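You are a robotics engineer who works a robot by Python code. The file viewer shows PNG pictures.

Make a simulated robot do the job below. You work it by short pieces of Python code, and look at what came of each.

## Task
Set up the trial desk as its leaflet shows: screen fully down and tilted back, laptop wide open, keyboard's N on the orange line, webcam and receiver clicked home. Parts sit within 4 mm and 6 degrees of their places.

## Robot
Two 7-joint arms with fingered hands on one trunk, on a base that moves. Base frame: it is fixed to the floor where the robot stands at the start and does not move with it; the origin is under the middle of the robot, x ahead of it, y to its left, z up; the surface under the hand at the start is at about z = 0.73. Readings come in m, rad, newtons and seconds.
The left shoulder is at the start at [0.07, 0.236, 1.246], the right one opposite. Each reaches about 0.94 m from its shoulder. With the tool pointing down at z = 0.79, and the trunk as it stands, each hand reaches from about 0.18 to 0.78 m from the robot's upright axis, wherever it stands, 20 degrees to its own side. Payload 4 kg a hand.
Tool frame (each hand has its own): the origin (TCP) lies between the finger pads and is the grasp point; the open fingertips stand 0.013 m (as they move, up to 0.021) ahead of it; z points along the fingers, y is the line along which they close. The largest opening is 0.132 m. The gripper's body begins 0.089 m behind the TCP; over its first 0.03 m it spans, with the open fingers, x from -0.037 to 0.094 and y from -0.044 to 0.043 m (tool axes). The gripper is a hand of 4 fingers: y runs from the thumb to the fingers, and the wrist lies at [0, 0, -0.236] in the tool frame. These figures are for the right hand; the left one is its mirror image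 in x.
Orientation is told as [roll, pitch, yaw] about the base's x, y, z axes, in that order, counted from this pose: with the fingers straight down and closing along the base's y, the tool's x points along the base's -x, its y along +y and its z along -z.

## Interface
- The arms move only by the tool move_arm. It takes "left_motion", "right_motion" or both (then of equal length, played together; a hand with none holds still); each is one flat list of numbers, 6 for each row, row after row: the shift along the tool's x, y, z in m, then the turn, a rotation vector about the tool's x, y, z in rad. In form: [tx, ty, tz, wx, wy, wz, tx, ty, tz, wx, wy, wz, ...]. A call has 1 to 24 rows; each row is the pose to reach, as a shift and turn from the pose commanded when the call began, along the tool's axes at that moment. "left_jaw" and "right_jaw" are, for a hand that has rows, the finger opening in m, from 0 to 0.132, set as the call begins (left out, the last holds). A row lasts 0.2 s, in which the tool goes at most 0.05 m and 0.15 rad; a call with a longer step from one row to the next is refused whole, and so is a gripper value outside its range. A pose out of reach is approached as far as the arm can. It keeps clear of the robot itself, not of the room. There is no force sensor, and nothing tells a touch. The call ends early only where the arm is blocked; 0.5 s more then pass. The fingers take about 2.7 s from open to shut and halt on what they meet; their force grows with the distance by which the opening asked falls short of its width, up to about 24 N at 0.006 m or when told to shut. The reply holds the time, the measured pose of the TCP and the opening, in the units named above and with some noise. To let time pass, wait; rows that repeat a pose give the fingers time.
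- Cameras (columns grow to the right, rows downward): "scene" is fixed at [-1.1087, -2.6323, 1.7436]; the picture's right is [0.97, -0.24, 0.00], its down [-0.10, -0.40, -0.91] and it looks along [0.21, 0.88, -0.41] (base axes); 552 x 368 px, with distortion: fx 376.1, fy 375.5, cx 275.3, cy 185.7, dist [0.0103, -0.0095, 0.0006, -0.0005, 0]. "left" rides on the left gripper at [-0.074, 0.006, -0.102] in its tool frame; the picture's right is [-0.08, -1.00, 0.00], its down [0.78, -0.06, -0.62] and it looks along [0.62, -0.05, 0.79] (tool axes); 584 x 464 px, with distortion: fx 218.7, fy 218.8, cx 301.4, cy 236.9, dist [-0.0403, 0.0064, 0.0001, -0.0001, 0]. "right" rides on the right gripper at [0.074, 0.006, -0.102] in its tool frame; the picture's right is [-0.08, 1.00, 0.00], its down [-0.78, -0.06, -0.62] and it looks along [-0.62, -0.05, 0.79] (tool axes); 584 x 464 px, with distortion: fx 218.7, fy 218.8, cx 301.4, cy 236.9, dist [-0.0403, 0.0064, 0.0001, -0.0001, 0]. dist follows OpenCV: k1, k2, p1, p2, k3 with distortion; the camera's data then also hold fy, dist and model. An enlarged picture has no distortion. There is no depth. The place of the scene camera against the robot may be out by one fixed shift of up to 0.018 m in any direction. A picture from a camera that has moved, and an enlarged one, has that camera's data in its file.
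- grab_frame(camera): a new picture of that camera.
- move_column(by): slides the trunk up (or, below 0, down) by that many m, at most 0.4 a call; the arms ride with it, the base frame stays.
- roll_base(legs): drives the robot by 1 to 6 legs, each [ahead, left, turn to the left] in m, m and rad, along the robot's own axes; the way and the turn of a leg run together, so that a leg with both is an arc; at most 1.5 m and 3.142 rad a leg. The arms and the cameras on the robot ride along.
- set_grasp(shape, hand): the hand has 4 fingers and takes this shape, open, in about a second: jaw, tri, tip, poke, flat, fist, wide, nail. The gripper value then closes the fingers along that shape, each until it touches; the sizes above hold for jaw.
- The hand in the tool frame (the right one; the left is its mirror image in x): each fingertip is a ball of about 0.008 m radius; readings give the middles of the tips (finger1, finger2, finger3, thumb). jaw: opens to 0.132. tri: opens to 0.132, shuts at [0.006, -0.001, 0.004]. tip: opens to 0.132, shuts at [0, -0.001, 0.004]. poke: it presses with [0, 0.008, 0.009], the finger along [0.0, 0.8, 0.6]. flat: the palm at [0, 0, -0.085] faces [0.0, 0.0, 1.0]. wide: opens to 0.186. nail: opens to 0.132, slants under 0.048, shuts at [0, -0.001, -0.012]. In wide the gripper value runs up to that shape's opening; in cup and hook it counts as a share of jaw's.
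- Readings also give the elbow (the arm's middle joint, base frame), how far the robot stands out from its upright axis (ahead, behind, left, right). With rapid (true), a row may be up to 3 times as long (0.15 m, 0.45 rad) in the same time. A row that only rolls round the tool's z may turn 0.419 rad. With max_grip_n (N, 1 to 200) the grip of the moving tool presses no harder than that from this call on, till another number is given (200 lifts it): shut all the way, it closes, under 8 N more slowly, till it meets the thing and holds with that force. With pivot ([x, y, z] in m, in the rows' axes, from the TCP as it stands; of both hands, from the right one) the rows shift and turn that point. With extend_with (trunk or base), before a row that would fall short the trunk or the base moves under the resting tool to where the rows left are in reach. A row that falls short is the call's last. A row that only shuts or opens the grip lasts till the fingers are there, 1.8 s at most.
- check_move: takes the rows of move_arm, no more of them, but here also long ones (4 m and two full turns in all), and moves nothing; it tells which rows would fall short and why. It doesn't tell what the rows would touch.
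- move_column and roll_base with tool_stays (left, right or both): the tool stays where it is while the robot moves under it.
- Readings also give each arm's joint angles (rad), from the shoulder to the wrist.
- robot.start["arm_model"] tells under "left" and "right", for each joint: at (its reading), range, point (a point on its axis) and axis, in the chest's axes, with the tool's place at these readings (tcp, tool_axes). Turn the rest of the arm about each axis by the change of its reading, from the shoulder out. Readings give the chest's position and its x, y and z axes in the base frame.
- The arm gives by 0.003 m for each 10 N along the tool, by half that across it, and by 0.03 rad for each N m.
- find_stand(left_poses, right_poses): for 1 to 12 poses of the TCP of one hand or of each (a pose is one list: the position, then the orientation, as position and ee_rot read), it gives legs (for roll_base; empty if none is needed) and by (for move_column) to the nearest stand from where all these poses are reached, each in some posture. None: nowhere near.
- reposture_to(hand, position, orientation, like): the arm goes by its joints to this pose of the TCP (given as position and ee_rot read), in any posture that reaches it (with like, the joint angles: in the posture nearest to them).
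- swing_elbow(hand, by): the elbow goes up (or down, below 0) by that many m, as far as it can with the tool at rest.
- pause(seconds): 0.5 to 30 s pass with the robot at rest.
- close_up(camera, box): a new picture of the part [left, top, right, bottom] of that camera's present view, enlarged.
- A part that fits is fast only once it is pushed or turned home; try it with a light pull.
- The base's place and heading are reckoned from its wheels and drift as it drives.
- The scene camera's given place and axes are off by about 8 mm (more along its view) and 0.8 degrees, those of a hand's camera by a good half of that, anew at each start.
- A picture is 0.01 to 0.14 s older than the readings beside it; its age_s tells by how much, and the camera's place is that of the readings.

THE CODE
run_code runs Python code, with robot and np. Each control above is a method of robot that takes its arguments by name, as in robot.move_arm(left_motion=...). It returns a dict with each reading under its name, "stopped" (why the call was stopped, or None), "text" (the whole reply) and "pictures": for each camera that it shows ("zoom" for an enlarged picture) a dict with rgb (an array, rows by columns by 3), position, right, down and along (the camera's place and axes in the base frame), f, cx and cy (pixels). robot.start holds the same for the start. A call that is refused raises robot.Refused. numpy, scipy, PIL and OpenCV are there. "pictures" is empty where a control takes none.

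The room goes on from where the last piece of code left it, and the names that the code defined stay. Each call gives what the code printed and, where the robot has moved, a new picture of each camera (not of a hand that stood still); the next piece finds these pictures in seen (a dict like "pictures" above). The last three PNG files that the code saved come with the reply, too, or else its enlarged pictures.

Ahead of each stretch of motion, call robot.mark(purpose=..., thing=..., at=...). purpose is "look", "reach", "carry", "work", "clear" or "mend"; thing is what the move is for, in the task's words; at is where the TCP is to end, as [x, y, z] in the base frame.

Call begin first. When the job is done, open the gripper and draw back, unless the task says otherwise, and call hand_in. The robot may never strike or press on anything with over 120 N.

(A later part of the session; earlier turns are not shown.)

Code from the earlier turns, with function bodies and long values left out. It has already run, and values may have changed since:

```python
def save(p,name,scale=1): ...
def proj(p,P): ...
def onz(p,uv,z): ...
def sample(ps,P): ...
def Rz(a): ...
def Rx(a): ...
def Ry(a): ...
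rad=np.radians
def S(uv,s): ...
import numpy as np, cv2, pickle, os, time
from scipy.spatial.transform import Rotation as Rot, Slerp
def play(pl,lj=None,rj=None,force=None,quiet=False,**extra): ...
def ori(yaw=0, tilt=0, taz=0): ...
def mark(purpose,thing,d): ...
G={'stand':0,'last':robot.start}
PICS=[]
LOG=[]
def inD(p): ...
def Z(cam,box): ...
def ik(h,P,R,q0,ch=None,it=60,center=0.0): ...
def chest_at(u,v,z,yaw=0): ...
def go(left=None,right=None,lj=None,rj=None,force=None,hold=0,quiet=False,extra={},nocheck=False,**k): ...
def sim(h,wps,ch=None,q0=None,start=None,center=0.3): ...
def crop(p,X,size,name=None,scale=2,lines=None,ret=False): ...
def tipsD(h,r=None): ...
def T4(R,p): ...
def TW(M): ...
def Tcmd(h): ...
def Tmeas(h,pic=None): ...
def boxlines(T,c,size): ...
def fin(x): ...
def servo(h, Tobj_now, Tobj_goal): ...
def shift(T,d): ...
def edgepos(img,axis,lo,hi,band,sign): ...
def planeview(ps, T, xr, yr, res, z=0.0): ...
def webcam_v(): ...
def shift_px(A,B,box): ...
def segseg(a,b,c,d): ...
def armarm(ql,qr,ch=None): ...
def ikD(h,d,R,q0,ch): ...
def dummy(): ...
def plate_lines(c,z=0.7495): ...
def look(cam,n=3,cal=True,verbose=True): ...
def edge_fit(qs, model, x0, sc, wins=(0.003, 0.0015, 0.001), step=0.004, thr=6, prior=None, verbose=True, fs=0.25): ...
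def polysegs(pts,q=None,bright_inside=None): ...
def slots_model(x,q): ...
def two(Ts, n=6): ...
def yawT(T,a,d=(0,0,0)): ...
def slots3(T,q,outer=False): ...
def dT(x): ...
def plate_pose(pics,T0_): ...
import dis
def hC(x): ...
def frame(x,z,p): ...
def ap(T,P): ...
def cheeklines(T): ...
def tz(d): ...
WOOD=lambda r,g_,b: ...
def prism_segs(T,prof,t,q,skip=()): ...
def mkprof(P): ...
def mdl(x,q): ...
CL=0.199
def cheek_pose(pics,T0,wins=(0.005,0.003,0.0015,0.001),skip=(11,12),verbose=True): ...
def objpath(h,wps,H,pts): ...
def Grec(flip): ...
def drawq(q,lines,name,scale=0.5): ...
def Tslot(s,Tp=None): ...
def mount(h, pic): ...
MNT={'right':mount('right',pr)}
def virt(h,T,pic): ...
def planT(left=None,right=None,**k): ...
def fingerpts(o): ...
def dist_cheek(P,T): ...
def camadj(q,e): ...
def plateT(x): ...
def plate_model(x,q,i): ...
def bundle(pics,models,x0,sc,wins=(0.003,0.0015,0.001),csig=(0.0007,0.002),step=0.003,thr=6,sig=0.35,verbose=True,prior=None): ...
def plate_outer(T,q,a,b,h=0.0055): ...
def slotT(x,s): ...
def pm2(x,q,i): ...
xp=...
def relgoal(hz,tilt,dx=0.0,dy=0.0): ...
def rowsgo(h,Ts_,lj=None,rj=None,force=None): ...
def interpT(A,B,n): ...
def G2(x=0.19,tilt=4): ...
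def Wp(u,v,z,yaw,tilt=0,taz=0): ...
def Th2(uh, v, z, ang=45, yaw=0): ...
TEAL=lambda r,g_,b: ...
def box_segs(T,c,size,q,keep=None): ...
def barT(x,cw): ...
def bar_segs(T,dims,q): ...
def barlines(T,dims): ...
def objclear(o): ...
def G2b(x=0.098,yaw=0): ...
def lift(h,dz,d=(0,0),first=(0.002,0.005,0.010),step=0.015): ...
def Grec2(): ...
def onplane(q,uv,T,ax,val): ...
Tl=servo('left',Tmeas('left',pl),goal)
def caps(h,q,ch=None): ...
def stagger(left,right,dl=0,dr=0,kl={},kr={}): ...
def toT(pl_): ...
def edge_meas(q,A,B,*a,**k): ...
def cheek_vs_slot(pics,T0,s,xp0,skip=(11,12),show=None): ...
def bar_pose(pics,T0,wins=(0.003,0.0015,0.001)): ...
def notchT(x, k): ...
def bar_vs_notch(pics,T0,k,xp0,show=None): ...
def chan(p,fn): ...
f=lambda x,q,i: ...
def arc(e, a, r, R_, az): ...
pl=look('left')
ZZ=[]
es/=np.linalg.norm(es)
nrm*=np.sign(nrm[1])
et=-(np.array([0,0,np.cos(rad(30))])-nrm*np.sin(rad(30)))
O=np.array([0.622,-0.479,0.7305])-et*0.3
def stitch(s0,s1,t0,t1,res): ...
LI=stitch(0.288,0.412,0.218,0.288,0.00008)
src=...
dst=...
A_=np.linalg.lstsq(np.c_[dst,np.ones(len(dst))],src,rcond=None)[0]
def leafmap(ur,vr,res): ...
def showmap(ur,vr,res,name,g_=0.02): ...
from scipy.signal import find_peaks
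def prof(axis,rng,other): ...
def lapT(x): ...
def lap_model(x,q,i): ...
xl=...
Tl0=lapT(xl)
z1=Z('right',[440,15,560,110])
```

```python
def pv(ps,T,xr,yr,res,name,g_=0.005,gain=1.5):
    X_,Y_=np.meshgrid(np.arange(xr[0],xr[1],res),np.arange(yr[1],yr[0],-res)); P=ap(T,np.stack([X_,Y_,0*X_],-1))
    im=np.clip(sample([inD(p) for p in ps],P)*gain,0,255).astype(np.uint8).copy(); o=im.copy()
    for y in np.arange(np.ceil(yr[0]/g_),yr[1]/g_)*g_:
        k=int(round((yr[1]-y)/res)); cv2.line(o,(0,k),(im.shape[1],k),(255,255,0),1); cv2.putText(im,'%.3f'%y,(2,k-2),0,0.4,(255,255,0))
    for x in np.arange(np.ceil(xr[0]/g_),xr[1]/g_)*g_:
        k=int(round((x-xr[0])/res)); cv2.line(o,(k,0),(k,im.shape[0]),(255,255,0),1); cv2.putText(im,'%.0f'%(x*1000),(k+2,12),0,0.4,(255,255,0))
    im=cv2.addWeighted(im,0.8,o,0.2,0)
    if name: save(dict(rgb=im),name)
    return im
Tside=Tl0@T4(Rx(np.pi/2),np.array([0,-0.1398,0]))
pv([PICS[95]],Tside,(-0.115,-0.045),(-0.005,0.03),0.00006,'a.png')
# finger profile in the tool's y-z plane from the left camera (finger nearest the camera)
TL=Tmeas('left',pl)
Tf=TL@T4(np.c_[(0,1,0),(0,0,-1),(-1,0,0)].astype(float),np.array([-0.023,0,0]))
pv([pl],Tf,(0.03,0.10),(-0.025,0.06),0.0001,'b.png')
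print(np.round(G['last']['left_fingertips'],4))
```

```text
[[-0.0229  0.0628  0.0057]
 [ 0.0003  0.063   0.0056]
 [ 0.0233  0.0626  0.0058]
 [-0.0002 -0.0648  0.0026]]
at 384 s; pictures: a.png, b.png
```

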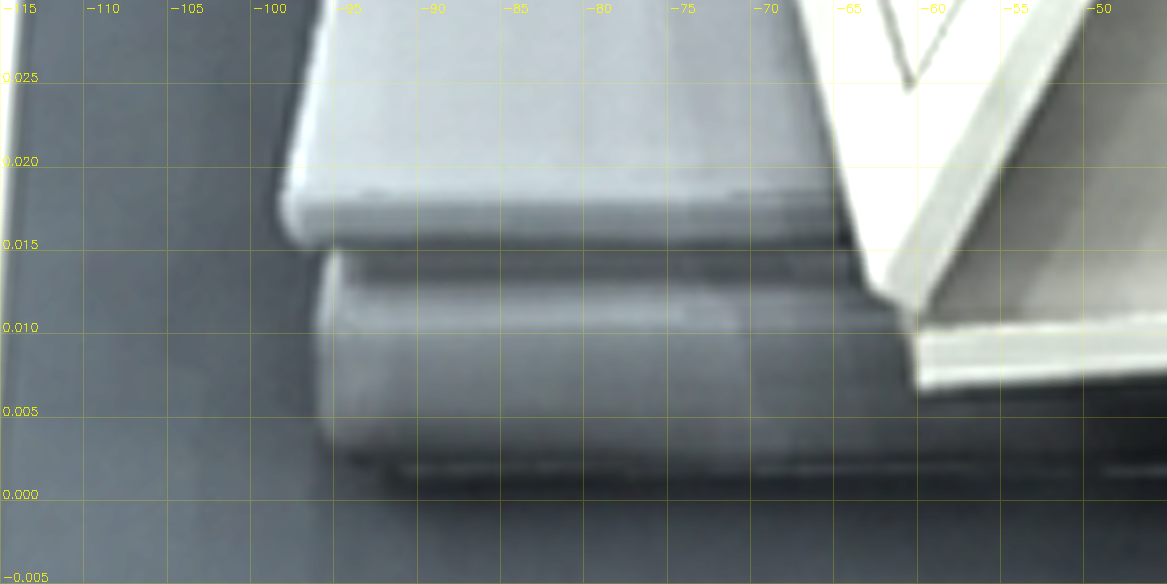

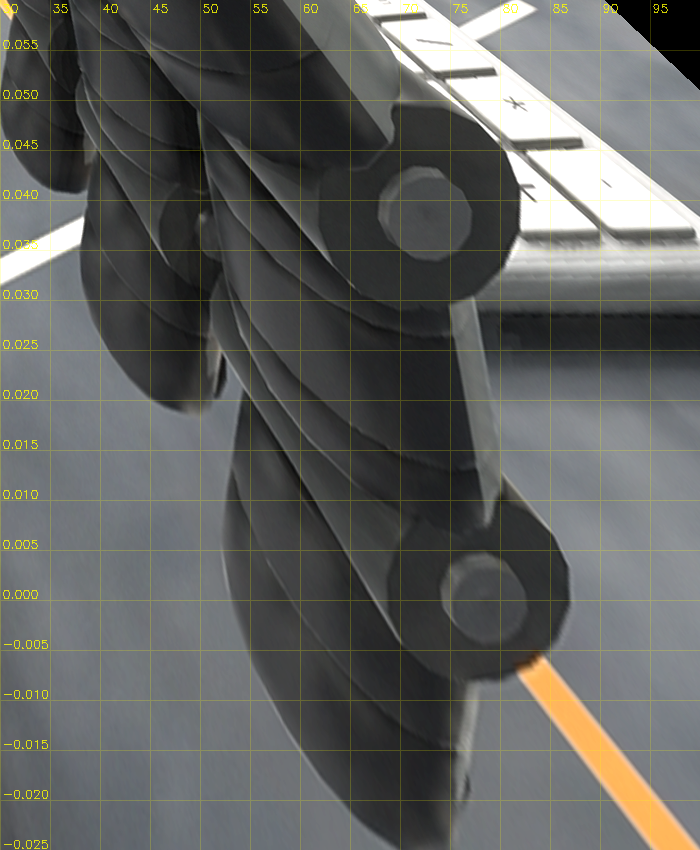

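```python
FO=np.array([0,0.0505,0.0055])   # finger centre in tool frame at opening 0.085
def lapgrasp(h,gap=0.0,z=0.0092,x0=0.002,lean=14):
    s=1 if h=='left' else -1; R_=ori(0,lean,270) if s==1 else ori(180,lean,90)
    return T4(R_,np.array([x0,s*(0.1398+0.008+gap),z])-R_@FO)
slope=np.arctan2(0.1042-0.0548,CL-0.014); print(np.degrees(slope))
def lap_on_stand(x,dx=0.0,dz=0.0):
    C=plateT(x)@T4(Rz(rad(90)),np.array([0,-CL/2,0.0085]))
    return C@T4(Ry(-slope),np.array([0.014,0,0.0548]))@T4(np.eye(3),np.array([0.0955+dx,0,dz]))
Tls=lap_on_stand(xp); print(np.round(Tls,4))
for (bu,bv,cz) in [(0.02,0.39,1.386),(0.03,0.39,1.30)]:
    ch=chest_at(bu,bv,cz); print('==',bu,bv,cz); qq={}
    for h in ('left','right'):
        st=TW(T4(np.eye(3),np.array([bu+0.40,bv,0.86]))@lapgrasp(h)); q0=np.array([1.4,0.6,-2.1,1.9,-0.8,-0.2,-2.1 if h=='left' else -1.6]); q0=ik(h,st[0],st[1],q0,ch)[0]
        qq[h]=sim(h,[TW(shift(Tls,(0,0,0.04))@lapgrasp(h)),TW(Tls@lapgrasp(h))],ch=ch,q0=q0,start=st)
    print(armarm(qq['left'],qq['right'],ch))
Lp=shift(Tl0,(0,0,0.035))@lapgrasp('left',0.008); Rp=shift(Tl0,(0,0,0.035))@lapgrasp('right',0.008)
lw=[TW(Lp)]; rw=[Wp(0.345,-0.37,0.86,60,8,270),Wp(0.35,-0.345,0.85,125,6,90),TW(Rp)]
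a=sim('right',rw+[TW(Tl0@lapgrasp('right'))]); b_=sim('left',lw+[TW(Tl0@lapgrasp('left'))]); print(armarm(b_,a))
```

```text
14.950691812246319
[[ 0.9661 -0.0097 -0.258   0.5898]
 [ 0.0094  1.     -0.0025  0.417 ]
 [ 0.258   0.      0.9661  0.8184]
 [ 0.      0.      0.      1.    ]]
== 0.02 0.39 1.386
  worst 0.0000 minmargin 0.51 [ 1.19  0.62 -1.81  1.51 -0.72 -0.3  -2.41] elbow [0.36 0.8  1.27] j5 [0.52 0.61 1.14]
  clearance {}
  worst 0.0000 minmargin 0.51 [ 1.2   0.49 -1.81  1.46 -0.75 -0.32 -2.35] elbow [0.38 0.02 1.26] j5 [0.53 0.22 1.14]
  clearance {'screen': (0.028, 'cam')}
(0.171, 'hand', 'hand')
== 0.03 0.39 1.3
  worst 0.0000 minmargin 0.40 [ 1.31  0.71 -1.73  1.73 -0.92 -0.31 -2.26] elbow [0.37 0.83 1.22] j5 [0.52 0.61 1.14]
  clearance {}
  worst 0.0000 minmargin 0.40 [ 1.33  0.57 -1.75  1.68 -0.93 -0.33 -2.19] elbow [ 0.4  -0.01  1.22] j5 [0.53 0.23 1.14]
  clearance {'screen': (0.028, 'cam')}
(0.171, 'hand', 'hand')
  worst 0.0000 minmargin 0.14 [ 0.8   0.66 -1.68  1.73 -0.78 -0.54 -2.23] elbow [ 0.28 -0.65  1.18] j5 [ 0.37 -0.42  1.05]
  clearance {'leaflet': (0.103, 'fore'), 'desk': (0.104, 'cam')}
  worst 0.0000 minmargin 0.55 [ 0.96  0.62 -1.81  1.64 -0.79 -0.34 -2.44] elbow [0.31 0.18 1.21] j5 [ 0.41 -0.03  1.05]
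  clearance {'desk': (0.104, 'cam')}
(0.171, 'hand', 'hand')
at 384 s; pictures: none, as the robot has not moved
```

```python
mark('reach','laptop',(Tl0@lapgrasp('right'))[:3,3])
go(left=lw,right=rw,lj=0.085,rj=0.085)
pr=look('right'); pl=look('left')
print(np.round(G['last']['left_fingertips'],4),np.round(G['last']['right_fingertips'],4))
xl,E=bundle([PICS[k] for k in (107,108,110,111)]+[pr,pl],[(lap_model,None)],xl,[0.001,0.001,0.005,0.001,0.001,0.001],wins=(0.003,0.0015,0.001))
Tl0=lapT(xl)
for h in ('left','right'): print(np.round(ap(np.linalg.inv(Tl0),tipsD(h)),4))
```

```text
left t=390.0 desk=[ 0.3803 -0.1187  0.7914] err_mm=[-0.6 -1.7 -0.9] err_mrad=[-0.  4. -5.] grip=0.0839 j=[ 1.26  0.59 -2.16  1.78 -0.65 -0.26 -2.23] elbow=[0.35 0.18 1.27]
right t=390.0 desk=[ 0.3515 -0.3312  0.791 ] err_mm=[-1.2  0.  -1.3] err_mrad=[1. 3. 1.] grip=0.0822 j=[ 1.22  0.59 -2.18  1.88 -0.59 -0.43 -1.94] elbow=[ 0.34 -0.64  1.26]
pic 112 right n 27 ['holdu0', 'holdv0', 'kb', 'orange', 'padu0', 'padv0'] e [ 0.6 -0.4  1.4 -0.2  0.   0.3] stand [226.    2.    2.3] z 0.7311
pic 113 left n 10 ['holdu0', 'kb', 'orange', 'padu0'] e [-0.7 -0.3 -0.4  0.9 -0.3 -0.2] stand [226.    1.9   2.3] z 0.7311
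[[-0.0231  0.0503  0.0054]
 [ 0.0002  0.0495  0.0055]
 [ 0.0234  0.0503  0.0046]
 [ 0.0003 -0.0535  0.0034]] [[ 0.0223  0.0502  0.0055]
 [-0.0005  0.0503  0.0048]
 [-0.0231  0.0499  0.0054]
 [ 0.0003 -0.052   0.0042]]
 x [0.36506, -0.22385, -0.13223, 0.09817, 0.13993, 0.01839]
 sd [0.00035, 0.00044, 0.00088, 0.00017, 0.00028, 0.00052]
 cams [[0.0, -0.1, 0.0, -0.1, -0.1, 0.1], [0.1, 0.1, 0.1, 0.4, -0.3, -0.2], [-0.0, 0.0, -0.2, -0.4, 0.4, 0.3], [-0.1, -0.1, 0.1, -0.2, -0.1, -0.3], [0.0, -0.1, -0.0, 0.3, 0.4, 0.1], [0.0, 0.1, 0.0, 0.3, 0.1, -0.1]] n 1155 med 0.04
[[ 0.0246  0.1537  0.0434]
 [ 0.0013  0.153   0.0436]
 [-0.0219  0.1541  0.0444]
 [ 0.0008  0.0535  0.0705]]
[[ 0.0231 -0.1556  0.0429]
 [ 0.0003 -0.1558  0.0436]
 [-0.0223 -0.1553  0.0432]
 [ 0.0011 -0.0568  0.0691]]
at 390 s; pictures: scene, right, left, z.png
```

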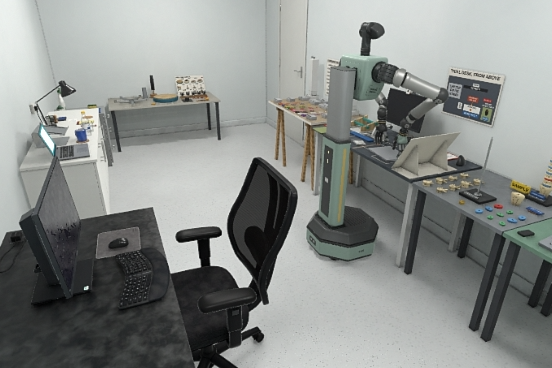

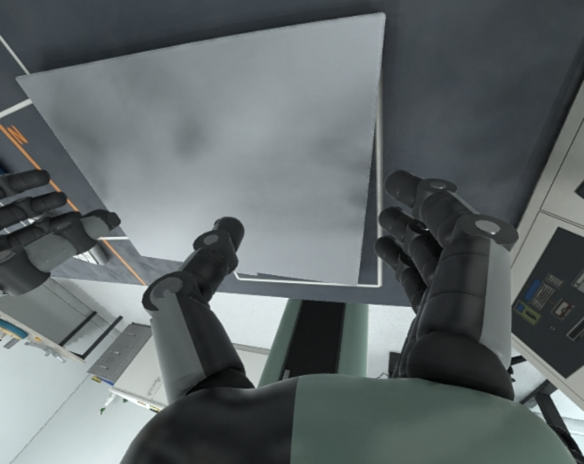

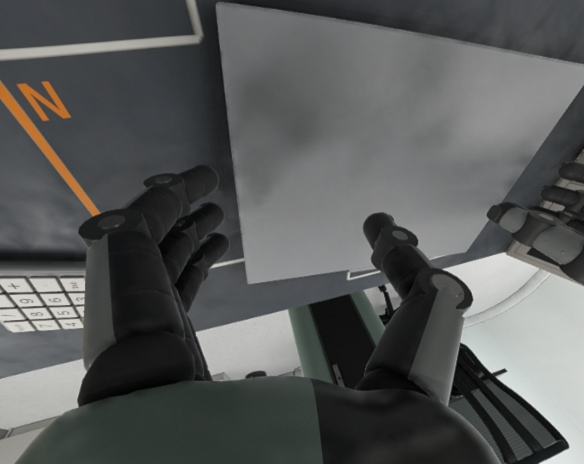

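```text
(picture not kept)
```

```python
def tipmean(h,T): return ap(np.linalg.inv(T),tipsD(h))[:3].mean(0)
tg={}
for h,s in (('left',1),('right',-1)):
    d=np.array([0.002,s*0.1518,0.0085])-tipmean(h,Tl0); tg[h]=shift(Tcmd(h),Tl0[:3,:3]@d)
go(left=[TW(tg['left'])],right=[TW(tg['right'])],v=0.015,hold=1)
for h in ('left','right'): print(np.round(ap(np.linalg.inv(Tl0),tipsD(h)),4)); print(np.round(G['last'][h+'_fingertips'],4)[:3].mean(0))
```

```text
left t=391.9 desk=[ 0.3817 -0.1182  0.7561] err_mm=[-0.2  0.8 -0.9] err_mrad=[ 0.  2. -5.] grip=0.0839 j=[ 1.19  0.55 -2.17  1.66 -0.59 -0.24 -2.28] elbow=[0.35 0.16 1.25]
right t=391.9 desk=[ 0.354  -0.3274  0.7576] err_mm=[-1.1  0.4  0.1] err_mrad=[-4. -2. -0.] grip=0.0844 j=[ 1.15  0.55 -2.19  1.77 -0.53 -0.42 -1.99] elbow=[ 0.35 -0.62  1.24]
[[ 0.0259  0.1543  0.0082]
 [ 0.0026  0.1537  0.0083]
 [-0.0206  0.1548  0.009 ]
 [ 0.0021  0.0542  0.0352]]
[0.0002 0.05   0.0052]
[[ 0.0262 -0.1518  0.0106]
 [ 0.0022 -0.1518  0.0105]
 [-0.0204 -0.1513  0.0099]
 [ 0.0028 -0.0533  0.0352]]
[-0.      0.0502  0.005 ]
at 392 s; pictures: scene, right, left
```

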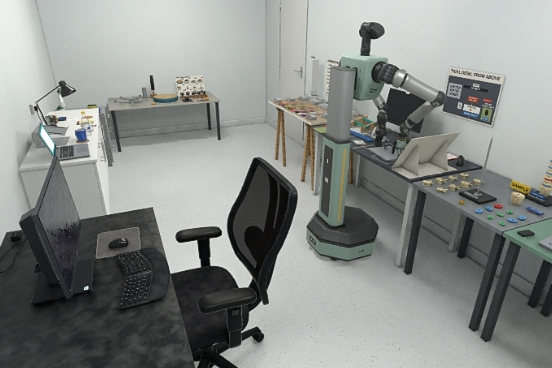

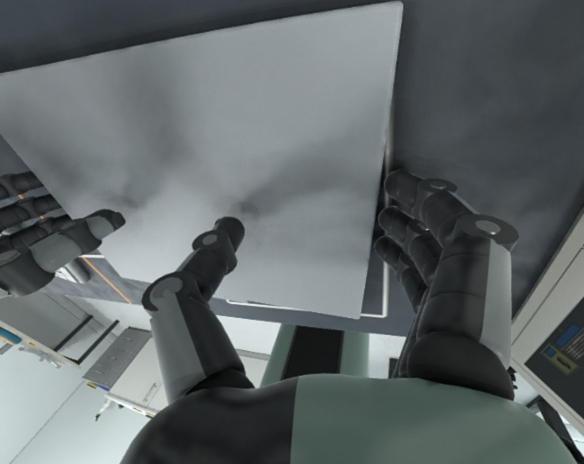

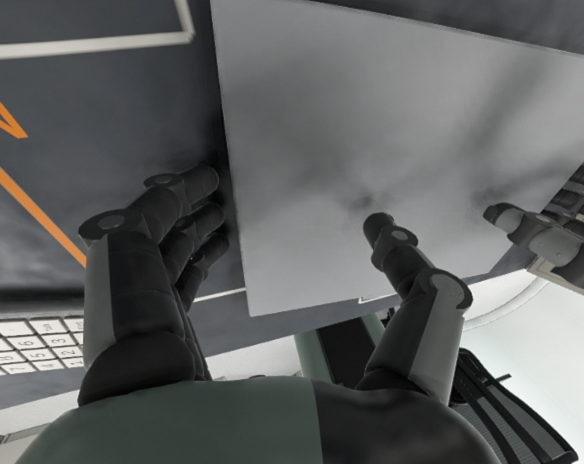

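```python
pr=look('right'); pl=look('left')
def tipsP(h,pic,T): return ap(np.linalg.inv(T)@Tmeas(h,pic),np.array(G['last'][h+'_fingertips']))
tg={}
for h,s,p in (('left',1,pl),('right',-1,pr)):
    m=tipsP(h,p,Tl0)[:3].mean(0); print(h,np.round(m,4))
    d=np.array([m[0],s*(0.148-0.0065),min(m[2],0.0090)])-m; tg[h]=shift(Tcmd(h),Tl0[:3,:3]@d)
play({h:[TW(T) for T in interpT(Tcmd(h),tg[h],4)+[tg[h]]] for h in tg})
pr=look('right'); pl=look('left')
for h,p in (('left',pl),('right',pr)): print(np.round(tipsP(h,p,Tl0),4)); print(np.round(G['last'][h+'_fingertips'],4)[:3].mean(0))
```

```text
pic 114 right n 13 ['kb', 'orange', 'padu0', 'padv0'] e [-1.  -0.6  0.1 -0.8  0.8 -0.2] stand [226.1   2.    2.3] z 0.7311
pic 115 left n 7 ['holdu0', 'kb', 'orange'] e [ 0.2  0.3 -0.   0.   0.1  0.8] stand [226.1   2.    2.3] z 0.7311
left [0.0025 0.1544 0.0093]
right [ 0.0015 -0.1509  0.0102]
left t=393.4 desk=[ 0.3818 -0.1292  0.7558] err_mm=[ 1.3  2.9 -0.8] err_mrad=[10.  3. -3.] grip=0.0870 j=[ 1.18  0.52 -2.16  1.66 -0.6  -0.25 -2.26] elbow=[0.35 0.15 1.25]
right t=393.4 desk=[ 0.3549 -0.321   0.7564] err_mm=[-0.5 -2.6  0. ] err_mrad=[-12.  -2.   1.] grip=0.0888 j=[ 1.15  0.52 -2.18  1.76 -0.56 -0.42 -1.96] elbow=[ 0.35 -0.62  1.24]
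pic 116 right n 10 ['orange', 'padu0', 'padv0'] e [ 1.7  0.2  0.1 -0.   0.4  0.6] stand [226.1   2.1   2.2] z 0.7310
pic 117 left n 5 ['holdu0', 'kb', 'orange'] e [-0.1 -0.2 -0.1  0.1  0.1 -0.6] stand [226.1   2.    2.2] z 0.7311
[[ 0.0271  0.145   0.0078]
 [ 0.005   0.146   0.0077]
 [-0.0183  0.1452  0.0082]
 [ 0.0037  0.0433  0.0338]]
[-0.0003  0.0519  0.005 ]
[[ 0.0256 -0.1472  0.0094]
 [ 0.0024 -0.1476  0.0097]
 [-0.0201 -0.1476  0.0097]
 [ 0.0028 -0.0464  0.0343]]
[-0.0001  0.0528  0.0048]
at 393 s; pictures: scene, right, left, z.png
```

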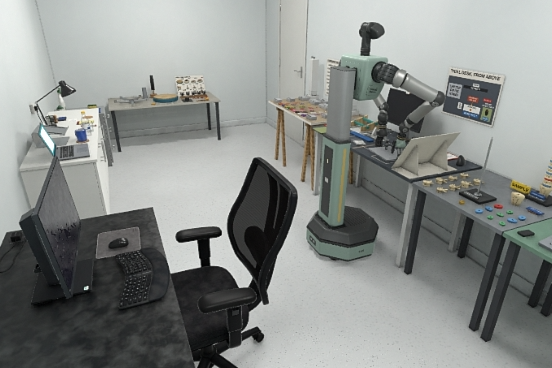

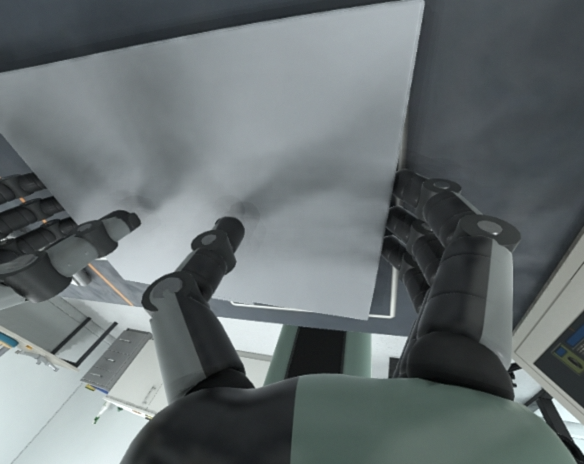

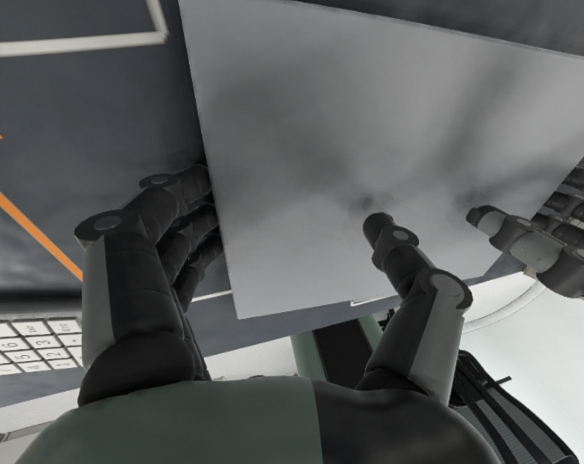

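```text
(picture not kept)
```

```python
ey=Tl0[:3,1]
L0=shift(Tcmd('left'),-0.0015*ey); R0=shift(Tcmd('right'),0.0015*ey)
mark('carry','laptop',(Tls@lapgrasp('right'))[:3,3])
zs=[0,0.002,0.005,0.009,0.014,0.019,0.019]
play(dict(left=[TW(shift(L0,(0,0,z))) for z in zs],right=[TW(shift(R0,(0,0,z))) for z in zs]))
pr=look('right'); pl=look('left')
LD=xl[3:6].copy()
def lap_pose(pics,T0,wins=(0.005,0.003,0.0015,0.001)):
    def m(x,q,i):
        T=T0@dT(x); a,b,h=LD; c=ap(np.linalg.inv(T0),q['position']); P=np.array([(-a,-b,h),(a,-b,h),(a,b,h),(-a,b,h),(-a,-b,h)])
        sg=polysegs(ap(T,P),q,True); ok=[c[1]>-b,c[0]<a+0.02,c[1]<b,c[0]>-a]
        return [(A,B,0) for (A,B,s),o in zip(sg,ok) if o]
    x,E=bundle(pics,[(m,None)],np.zeros(6),[0.001]*3+[0.005]*3,wins=wins,csig=(0.0004,0.001))
    T=T0@dT(x); print('  laptop',np.round(T[:3,3],4),np.round(np.degrees(Rot.from_matrix(T[:3,:3]).as_euler('xyz')),2)); return T
Tl=lap_pose([pr,pl],shift(Tl0,(0,0,0.017)))
for h,p in (('left',pl),('right',pr)): print(np.round(tipsP(h,p,Tl),4))
z1=Z('scene',[355,130,425,177]); save(z1,'a.png',2)
```

```text
Traceback (most recent call last):
  File "code170", line 3, in <module>
    mark('carry','laptop',(Tls@lapgrasp('right'))[:3,3])
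                               ~~~~~~~~^^^^^^^^^
  File "code166", line 3, in lapgrasp
    s=1 if h=='left' else -1; R_=ori(0,lean,270) if s==1 else ori(180,lean,90)
                                                              ~~~^^^^^^^^^^^^^
ValueError: matmul: Input operand 1 has a mismatch in its core dimension 0, with gufunc signature (n?,k),(k,m?)->(n?,m?) (size 4 is different from 3)
at 393 s; pictures: none, as the robot has not moved
```

```python
Rsq=R0; R0=np.array([[-1.,0,0],[0,1,0],[0,0,-1]])
import types
def gl(code):
    s={i.argval for i in dis.get_instructions(code) if i.opname in('LOAD_GLOBAL','LOAD_NAME')}
    for c in code.co_consts:
        if isinstance(c,types.CodeType): s|=gl(c)
    return s
used={}
for n,f_ in list(globals().items()):
    if isinstance(f_,types.FunctionType) and f_.__code__.co_filename.startswith(('code','<string')):
        for k in gl(f_.__code__):
            v=globals().get(k)
            if k in globals() and not callable(v) and not isinstance(v,types.ModuleType): used.setdefault(k,[]).append(n)
print({k:v[:3] for k,v in used.items()})
print(np.round(ori(40),3))
```

```text
{'robot': ['zoom', 'hi', 'check'], 'R0': ['Rrpy', 'rpyR', 'ori'], 'G': ['hi', 'tag', 'report'], 'PICS': ['hi', 'calib', 'Z'], 'CMD': ['tag', 'plan', 'check'], 'HANDS': ['report', 'column'], 'LOG': ['report'], 'STAND': ['toB', 'toD', 'RB'], 'obs': ['res'], 'MOUNT': ['fixed', 'calib'], 'LN': ['detect', 'calib', 'outlines'], 'LN0': ['calib'], 'LNS': ['calib'], 'SE': ['calib', 'look'], 'TIES': ['calib', 'tie'], 'AM': ['fkc', 'ik', 'postures'], 'OBS': ['clear', 'clr', 'objclear'], 'CORN': ['sil_res', 'boxlines'], 'e_t': ['leafD'], 'e_s': ['leafD'], 'O_': ['leafD'], 'XS': ['scn'], 'V': ['fw'], 'q2': ['fe'], 'q1': ['fe'], 'Tw': ['fin'], 'Seat': ['webcam_v'],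 'HR': ['two'], 'HL': ['two'], 'BD': ['f', 'bar_pose', 'bar_vs_notch'], 'CT': ['cheeklines', 'cheek_pose', 'cheek_vs_slot'], 'PROF': ['cheeklines', 'cheek_pose', 'cheek_vs_slot'], 'CL': ['Tslot', 'slotT', 'cheek_vs_slot'], 'Tplate': ['Tslot'], 'SGN': ['prism_segs'], 'Tc1': ['mdl'], 'MNT': ['virt'], 'PG': ['slotT', 'cheek_vs_slot'], 'es': ['stitch'], 'O': ['stitch'], 'ZZ': ['stitch'], 'et': ['stitch'], 'A_': ['leafmap'], 'LI': ['leafmap'], 'FO': ['lapgrasp'], 'slope': ['lap_on_stand']}
[[-0.766 -0.643  0.   ]
 [-0.643  0.766  0.   ]
 [ 0.     0.    -1.   ]]
at 393 s; pictures: none, as the robot has not moved
```

```python
Lsq=L0
mark('carry','laptop',(Tls@lapgrasp('right'))[:3,3])
zs=[0,0.002,0.005,0.009,0.014,0.019,0.019]
play(dict(left=[TW(shift(Lsq,(0,0,z))) for z in zs],right=[TW(shift(Rsq,(0,0,z))) for z in zs]))
pr=look('right'); pl=look('left')
LD=xl[3:6].copy()
def lap_pose(pics,T0,wins=(0.005,0.003,0.0015,0.001)):
    def m(x,q,i):
        T=T0@dT(x); a,b,h=LD; c=ap(np.linalg.inv(T0),q['position']); P=np.array([(-a,-b,h),(a,-b,h),(a,b,h),(-a,b,h),(-a,-b,h)])
        sg=polysegs(ap(T,P),q,True); ok=[c[1]>-b,c[0]<a+0.02,c[1]<b,c[0]>-a]
        return [(A,B,0) for (A,B,s),o in zip(sg,ok) if o]
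    x,E=bundle(pics,[(m,None)],np.zeros(6),[0.001]*3+[0.005]*3,wins=wins,csig=(0.0004,0.001))
    T=T0@dT(x); print('  laptop',np.round(T[:3,3],4),np.round(np.degrees(Rot.from_matrix(T[:3,:3]).as_euler('xyz')),2)); return T
Tl=lap_pose([pr,pl],shift(Tl0,(0,0,0.017)))
for h,p in (('left',pl),('right',pr)): print(np.round(tipsP(h,p,Tl),4))
z1=Z('scene',[355,130,425,177]); save(z1,'a.png',2)
```

```text
left t=395.3 desk=[ 0.38   -0.1338  0.7747] err_mm=[ 0.4 -0.5 -0.9] err_mrad=[ 0.  2. -5.] grip=0.0812 j=[ 1.21  0.54 -2.15  1.72 -0.63 -0.26 -2.23] elbow=[0.35 0.16 1.26]
right t=395.3 desk=[ 0.3573 -0.3154  0.7758] err_mm=[0.7 2.  0.4] err_mrad=[-0. -2.  1.] grip=0.0812 j=[ 1.18  0.54 -2.16  1.81 -0.59 -0.43 -1.94] elbow=[ 0.35 -0.62  1.25]
pic 118 right n 15 ['holdu0', 'orange', 'padu0', 'padv0'] e [ 0.9 -1.8  0.9 -0.2 -0.2  0.1] stand [226.1   2.1   2.3] z 0.7311
pic 119 left n 9 ['holdu0', 'kb', 'orange', 'padu0'] e [-0.3 -0.5 -0.5  0.7  0.2 -0.6] stand [226.1   2.    2.2] z 0.7311
 x [-0.00263, -0.00367, 0.00211, 0.01125, 0.0135, 0.00476]
 sd [0.0003, 0.0003, 0.00034, 0.00102, 0.00217, 0.00076]
 cams [[-0.1, 0.5, -0.1, 0.6, 0.1, 0.3], [0.1, -0.5, 0.1, -0.7, -0.1, -0.0]] n 253 med 0.04
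  laptop [ 0.362  -0.2271  0.7496] [ 0.65  0.77 -7.3 ]
[[ 0.0302  0.1414  0.0064]
 [ 0.0071  0.1413  0.0056]
 [-0.0156  0.1422  0.0058]
 [ 0.0058  0.0435  0.0342]]
[[ 0.0296 -0.1331  0.0114]
 [ 0.0062 -0.1338  0.0117]
 [-0.0173 -0.1336  0.01  ]
 [ 0.0068 -0.0366  0.0359]]
at 395 s; pictures: scene, right, left, z.png, a.png
```

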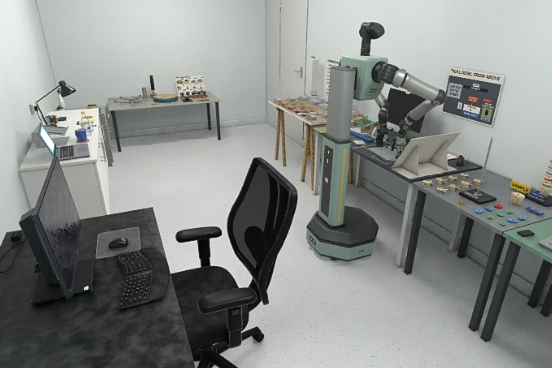

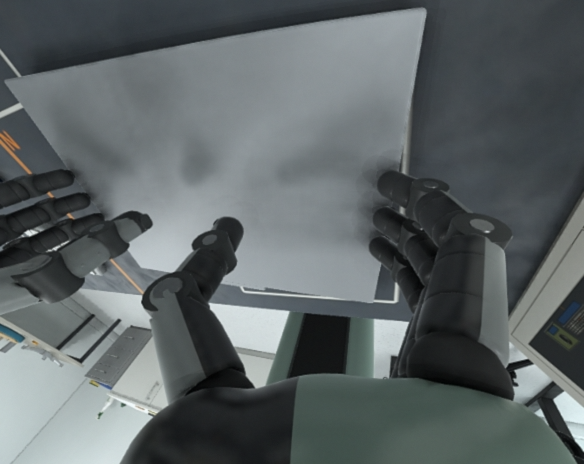

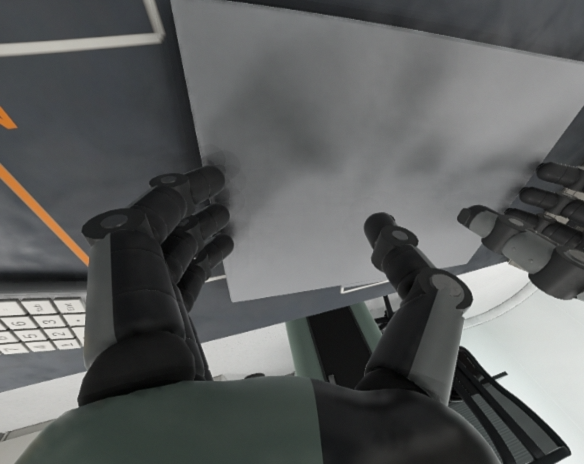

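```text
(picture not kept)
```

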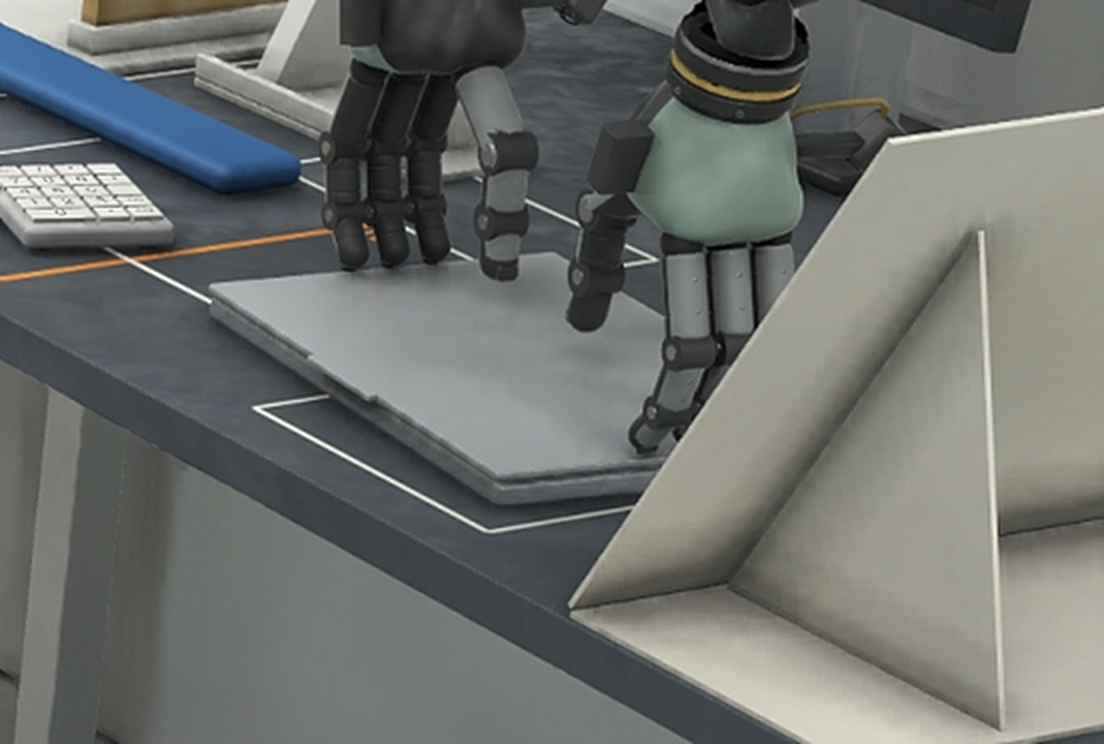

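```python
xl2,E=bundle([pr,pl],[(lambda x,q,i: lap_model(np.r_[x,LD],q,i),None)],xl[:3],[0.001,0.001,0.005],wins=(0.008,0.004,0.002,0.001))
print(xl[:3],xl2)
xl3,E=bundle([PICS[116],PICS[117]],[(lambda x,q,i: lap_model(np.r_[x,LD],q,i),None)],xl[:3],[0.001,0.001,0.005],wins=(0.004,0.002,0.001))
Tl0=lapT(xl2)
for h,p in (('left',pl),('right',pr)): print(np.round(tipsP(h,p,Tl0),4))
crop(PICS[116],ap(Tl0,(0,0.14,0.01)),0.12,'a.png',scale=4)
crop(PICS[117],ap(Tl0,(0,0.14,0.01)),0.09,'b.png',scale=2)
print(LOG[-3:] if len(str(LOG[-3:]))<1500 else type(LOG[-1]))
```

```text
x [0.3653, -0.22344, -0.12943]
 sd [0.00051, 0.00051, 0.00137]
 cams [[-0.1, -0.3, -0.1, 0.9, -0.6, 0.0], [0.1, 0.3, 0.0, 0.7, -0.1, 0.1]] n 427 med 0.05
[ 0.3651 -0.2239 -0.1322] [ 0.3653 -0.2234 -0.1294]
 x [0.36504, -0.22404, -0.13216]
 sd [0.00051, 0.00051, 0.00137]
 cams [[-0.1, -0.4, -0.2, 0.7, 0.2, 0.4], [0.1, 0.4, -0.1, -0.2, 0.6, -0.3]] n 417 med 0.05
[[ 0.0271  0.1372  0.0266]
 [ 0.004   0.1371  0.0262]
 [-0.0187  0.138   0.0267]
 [ 0.0034  0.039   0.0537]]
[[ 0.0272 -0.1372  0.0286]
 [ 0.0038 -0.138   0.0292]
 [-0.0197 -0.1378  0.0278]
 [ 0.0045 -0.0411  0.0544]]
<class 'dict'>
at 395 s; pictures: a.png, b.png
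```

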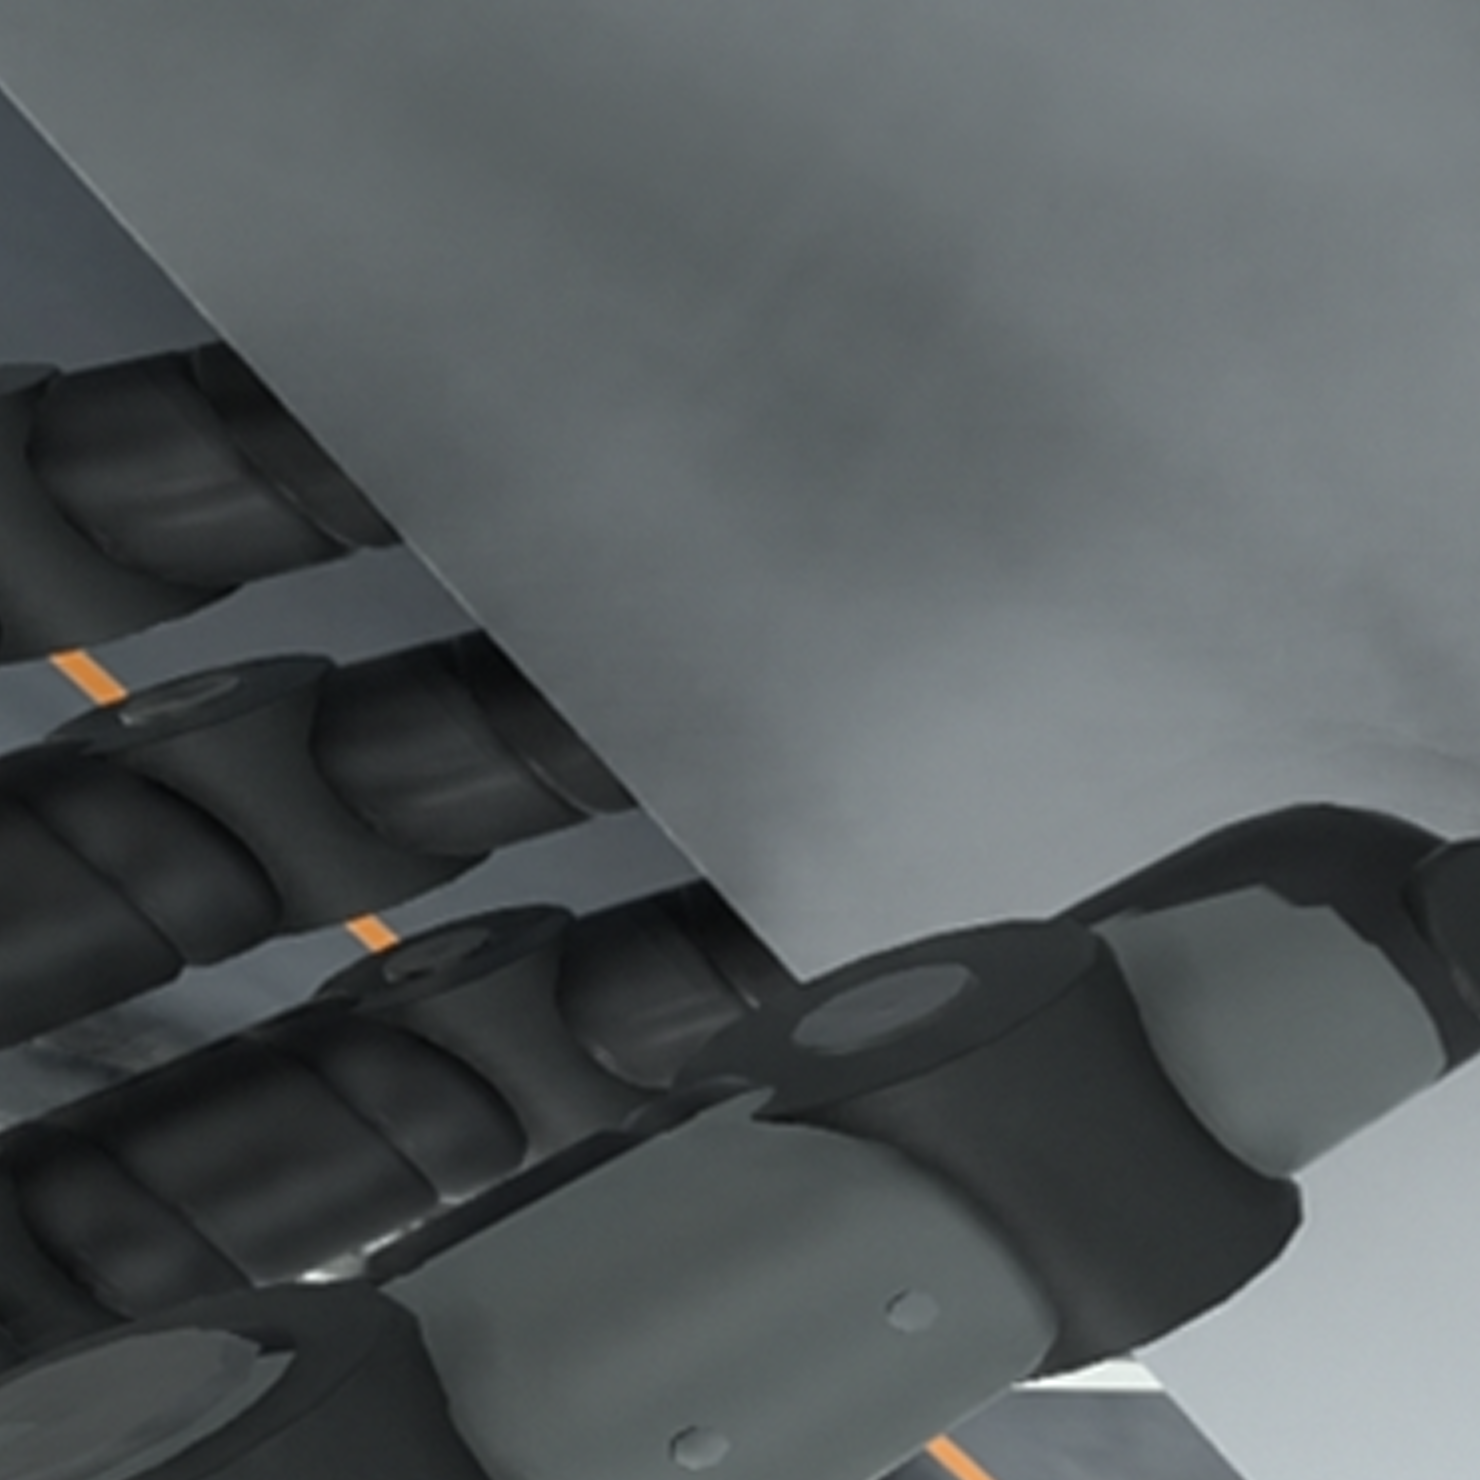

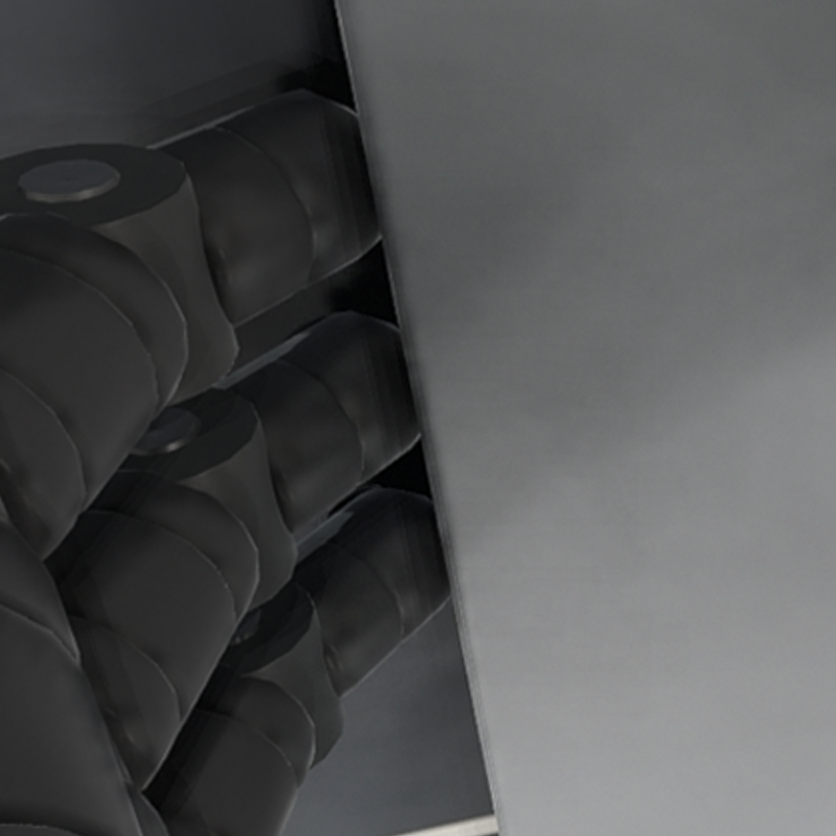

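```python
mark('mend','laptop',(Tl0@lapgrasp('right'))[:3,3])
P_={}
for h,s,p in (('left',1,pl),('right',-1,pr)):
    m=tipsP(h,p,Tl0)[:3].mean(0); T0_=Tcmd(h)
    at=lambda y,z: shift(T0_,Tl0[:3,:3]@(np.array([0.003,s*y,z])-m))
    seq=[at(0.146,0.028),at(0.152,0.024),at(0.153,0.015),at(0.152,0.0085),at(0.148,0.0078),at(0.143,0.0078),at(0.139,0.0078),at(0.136,0.0078),at(0.136,0.0078)]
    P_[h]=[TW(T) for T in seq]
play(P_)
pr=look('right'); pl=look('left')
for h,p in (('left',pl),('right',pr)): print(np.round(tipsP(h,p,Tl0),4)); print(np.round(G['last'][h+'_fingertips'],4)[:3].mean(0))
```

```text
left t=397.6 desk=[ 0.3794 -0.1299  0.7579] err_mm=[-0.1  4.7  1. ] err_mrad=[11.  4. -4.] grip=0.0897 j=[ 1.18  0.52 -2.15  1.66 -0.61 -0.26 -2.25] elbow=[0.35 0.15 1.25]
right t=397.6 desk=[ 0.3548 -0.3193  0.7557] err_mm=[-0.1 -4.1  1.1] err_mrad=[-20.  -3.   1.] grip=0.0888 j=[ 1.14  0.51 -2.17  1.75 -0.57 -0.43 -1.96] elbow=[ 0.35 -0.61  1.24]
pic 120 right n 10 ['orange', 'padu0', 'padv0'] e [ 1.7  1.  -1.2  0.6  0.4  0.6] stand [226.2   2.    2.2] z 0.7310
pic 121 left n 6 ['holdu0', 'kb', 'orange', 'padu0'] e [-0.9  0.6  0.1  0.3 -1.3  1. ] stand [226.2   1.9   2.2] z 0.7310
[[ 0.0256  0.1442  0.0112]
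 [ 0.0016  0.144   0.0112]
 [-0.0207  0.1449  0.0117]
 [ 0.0018  0.0424  0.0379]]
[0.0004 0.0536 0.0047]
[[ 0.0256 -0.1466  0.0094]
 [ 0.0021 -0.1458  0.0094]
 [-0.0206 -0.1466  0.0094]
 [ 0.0033 -0.0445  0.0338]]
[0.0001 0.0528 0.0047]
at 398 s; pictures: scene, right, left, z.png
```

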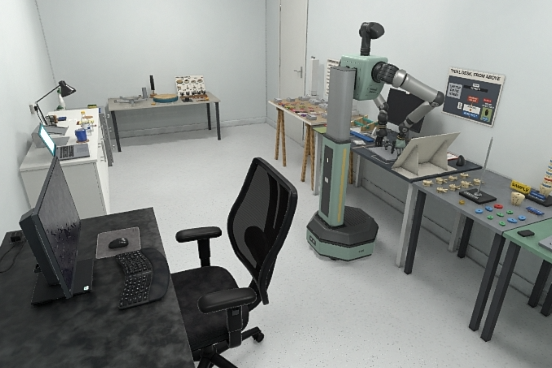

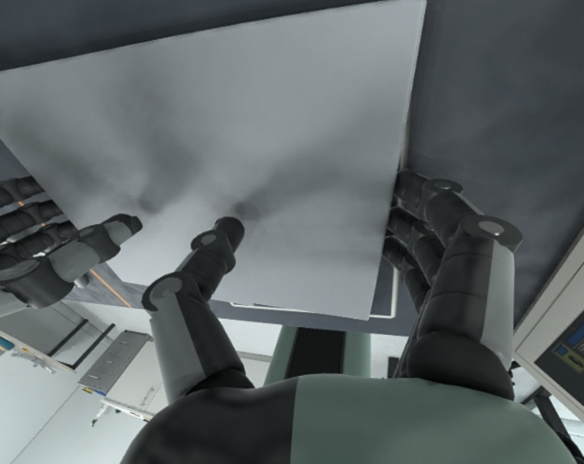

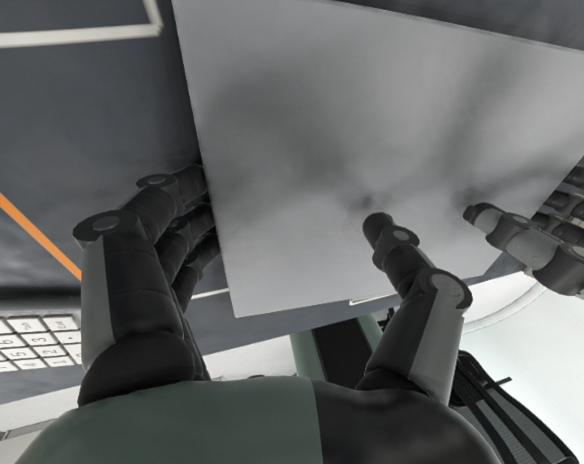

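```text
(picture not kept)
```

```python
def lap1(pic,T0,wins=(0.003,0.0015,0.001)):
    def m(x,q,i):
        T=T0@dT(x); a,b,h=LD; c=ap(np.linalg.inv(T0),q['position']); P=np.array([(-a,-b,h),(a,-b,h),(a,b,h),(-a,b,h),(-a,-b,h)])
        sg=polysegs(ap(T,P),q,True); ok=[c[1]>-b,c[0]<a+0.02,c[1]<b,c[0]>-a]
        return [(A,B,s) for (A,B,s),o in zip(sg,ok) if o]
    x,E=bundle([pic],[(m,None)],np.zeros(6),[0.001]*3+[0.005]*3,wins=wins,csig=(0.00001,0.00003),verbose=False,prior=lambda x:x[3:]/0.01)
    return T0@dT(x)
def tips_on_lap(h,pic,T0):
    T=lap1(pic,T0); t=ap(np.linalg.inv(T)@picT(h,pic),pic['_tips']); print(h,'laptop',np.round(T[:3,3],4),np.round(np.degrees(Rot.from_matrix(T[:3,:3]).as_euler('xyz')),2),'fingers',np.round(t[:3].mean(0),4),'thumb',np.round(t[3],4)); return T
def picT(h,pic):
    q=inD(pic); Rc=np.c_[q['right'],q['down'],q['along']]; m=MNT[h]; Rm=np.c_[m['right'],m['down'],m['along']]
    R_=Rc@Rm.T; return T4(R_,q['position']-R_@m['position'])
print(PICS[116]['tips'])
for k,h in ((116,'right'),(117,'left'),(120,'right'),(121,'left')):
    PICS[k]['_tips']=np.array(PICS[k]['tips']); tips_on_lap(h,PICS[k],Tl0)
```

```text
[[ 0.0229  0.0527  0.0051]
 [-0.0003  0.0529  0.0047]
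 [-0.0228  0.0529  0.0047]
 [ 0.0002 -0.0512  0.0042]]
right laptop [ 0.3652 -0.2237  0.7306] [-0.05 -0.04 -7.59] fingers [ 0.0032 -0.1469  0.0108] thumb [ 0.0036 -0.0459  0.0355]
left laptop [ 0.3651 -0.2245  0.7305] [ 0.03 -0.07 -7.56] fingers [0.0032 0.146  0.0099] thumb [0.0023 0.0439 0.036 ]
right laptop [ 0.3649 -0.2233  0.7304] [-0.02 -0.04 -7.42] fingers [ 0.0028 -0.1465  0.0107] thumb [ 0.0036 -0.0446  0.035 ]
left laptop [ 0.3649 -0.2239  0.7303] [ 0.01  0.03 -7.49] fingers [0.0006 0.1457 0.0104] thumb [0.0003 0.0437 0.0367]
at 398 s; pictures: none, as the robot has not moved
```

```python
La,Ra=Tcmd('left'),Tcmd('right')
zs=[0.0015,0.003,0.0045,0.006,0.006]
play(dict(left=[TW(shift(La,(0,0,z))) for z in zs],right=[TW(shift(Ra,(0,0,z))) for z in zs]))
pr=look('right'); pl=look('left')
for p,h in ((pr,'right'),(pl,'left')):
    p['_tips']=np.array(p['tips']); tips_on_lap(h,p,shift(Tl0,(0,0,0.002))); print(np.round(p['_tips'][:3].mean(0),4))
z1=Z('scene',[362,140,412,173]); save(z1,'a.png',2)
```

```text
left t=399.1 desk=[ 0.3789 -0.1272  0.7595] err_mm=[-1.2  7.2 -3.4] err_mrad=[9. 2. 0.] grip=0.0860 j=[ 1.18  0.53 -2.15  1.68 -0.61 -0.27 -2.25] elbow=[0.35 0.16 1.25]
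right t=399.1 desk=[ 0.3548 -0.3217  0.7571] err_mm=[ 0.4 -6.4 -3.5] err_mrad=[-11.  -2.   2.] grip=0.0869 j=[ 1.14  0.53 -2.17  1.76 -0.56 -0.43 -1.97] elbow=[ 0.35 -0.62  1.24]
pic 122 right n 9 ['orange', 'padu0', 'padv0'] e [-1.2  0.  -0.1 -0.7  0.2 -0.1] stand [226.2   2.    2.2] z 0.7310
pic 123 left n 6 ['holdu0', 'kb', 'orange'] e [ 0.6 -0.8  0.1 -0.5  1.4 -1.3] stand [226.2   2.    2.2] z 0.7311
right laptop [ 0.3643 -0.2238  0.7314] [ 0.38  0.   -7.34] fingers [ 0.0029 -0.1465  0.0112] thumb [ 0.0039 -0.0465  0.0361]
[0.0001 0.0511 0.0054]
left laptop [ 0.3642 -0.2244  0.7315] [ 0.41  0.05 -7.42] fingers [0.0011 0.1455 0.0109] thumb [0.001  0.0455 0.0367]
[-0.0001  0.0509  0.0054]
at 399 s; pictures: scene, left, z.png, a.png
```

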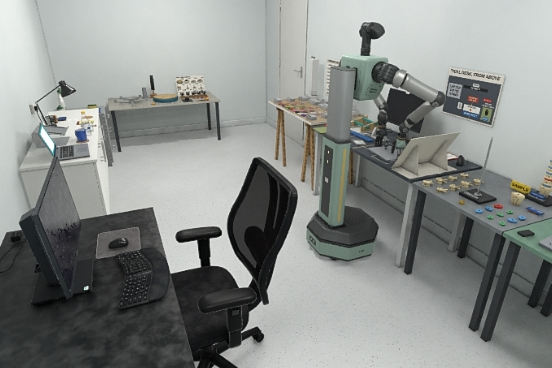

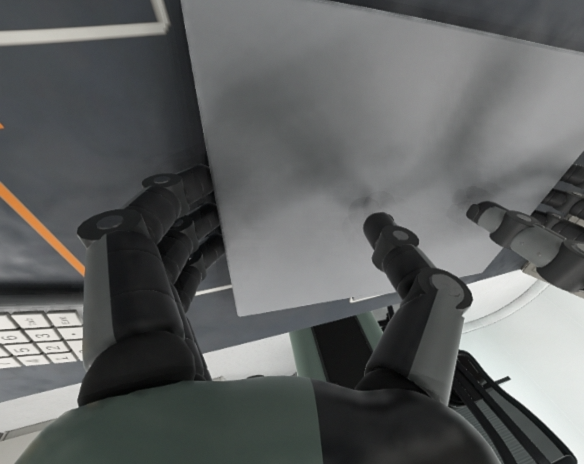

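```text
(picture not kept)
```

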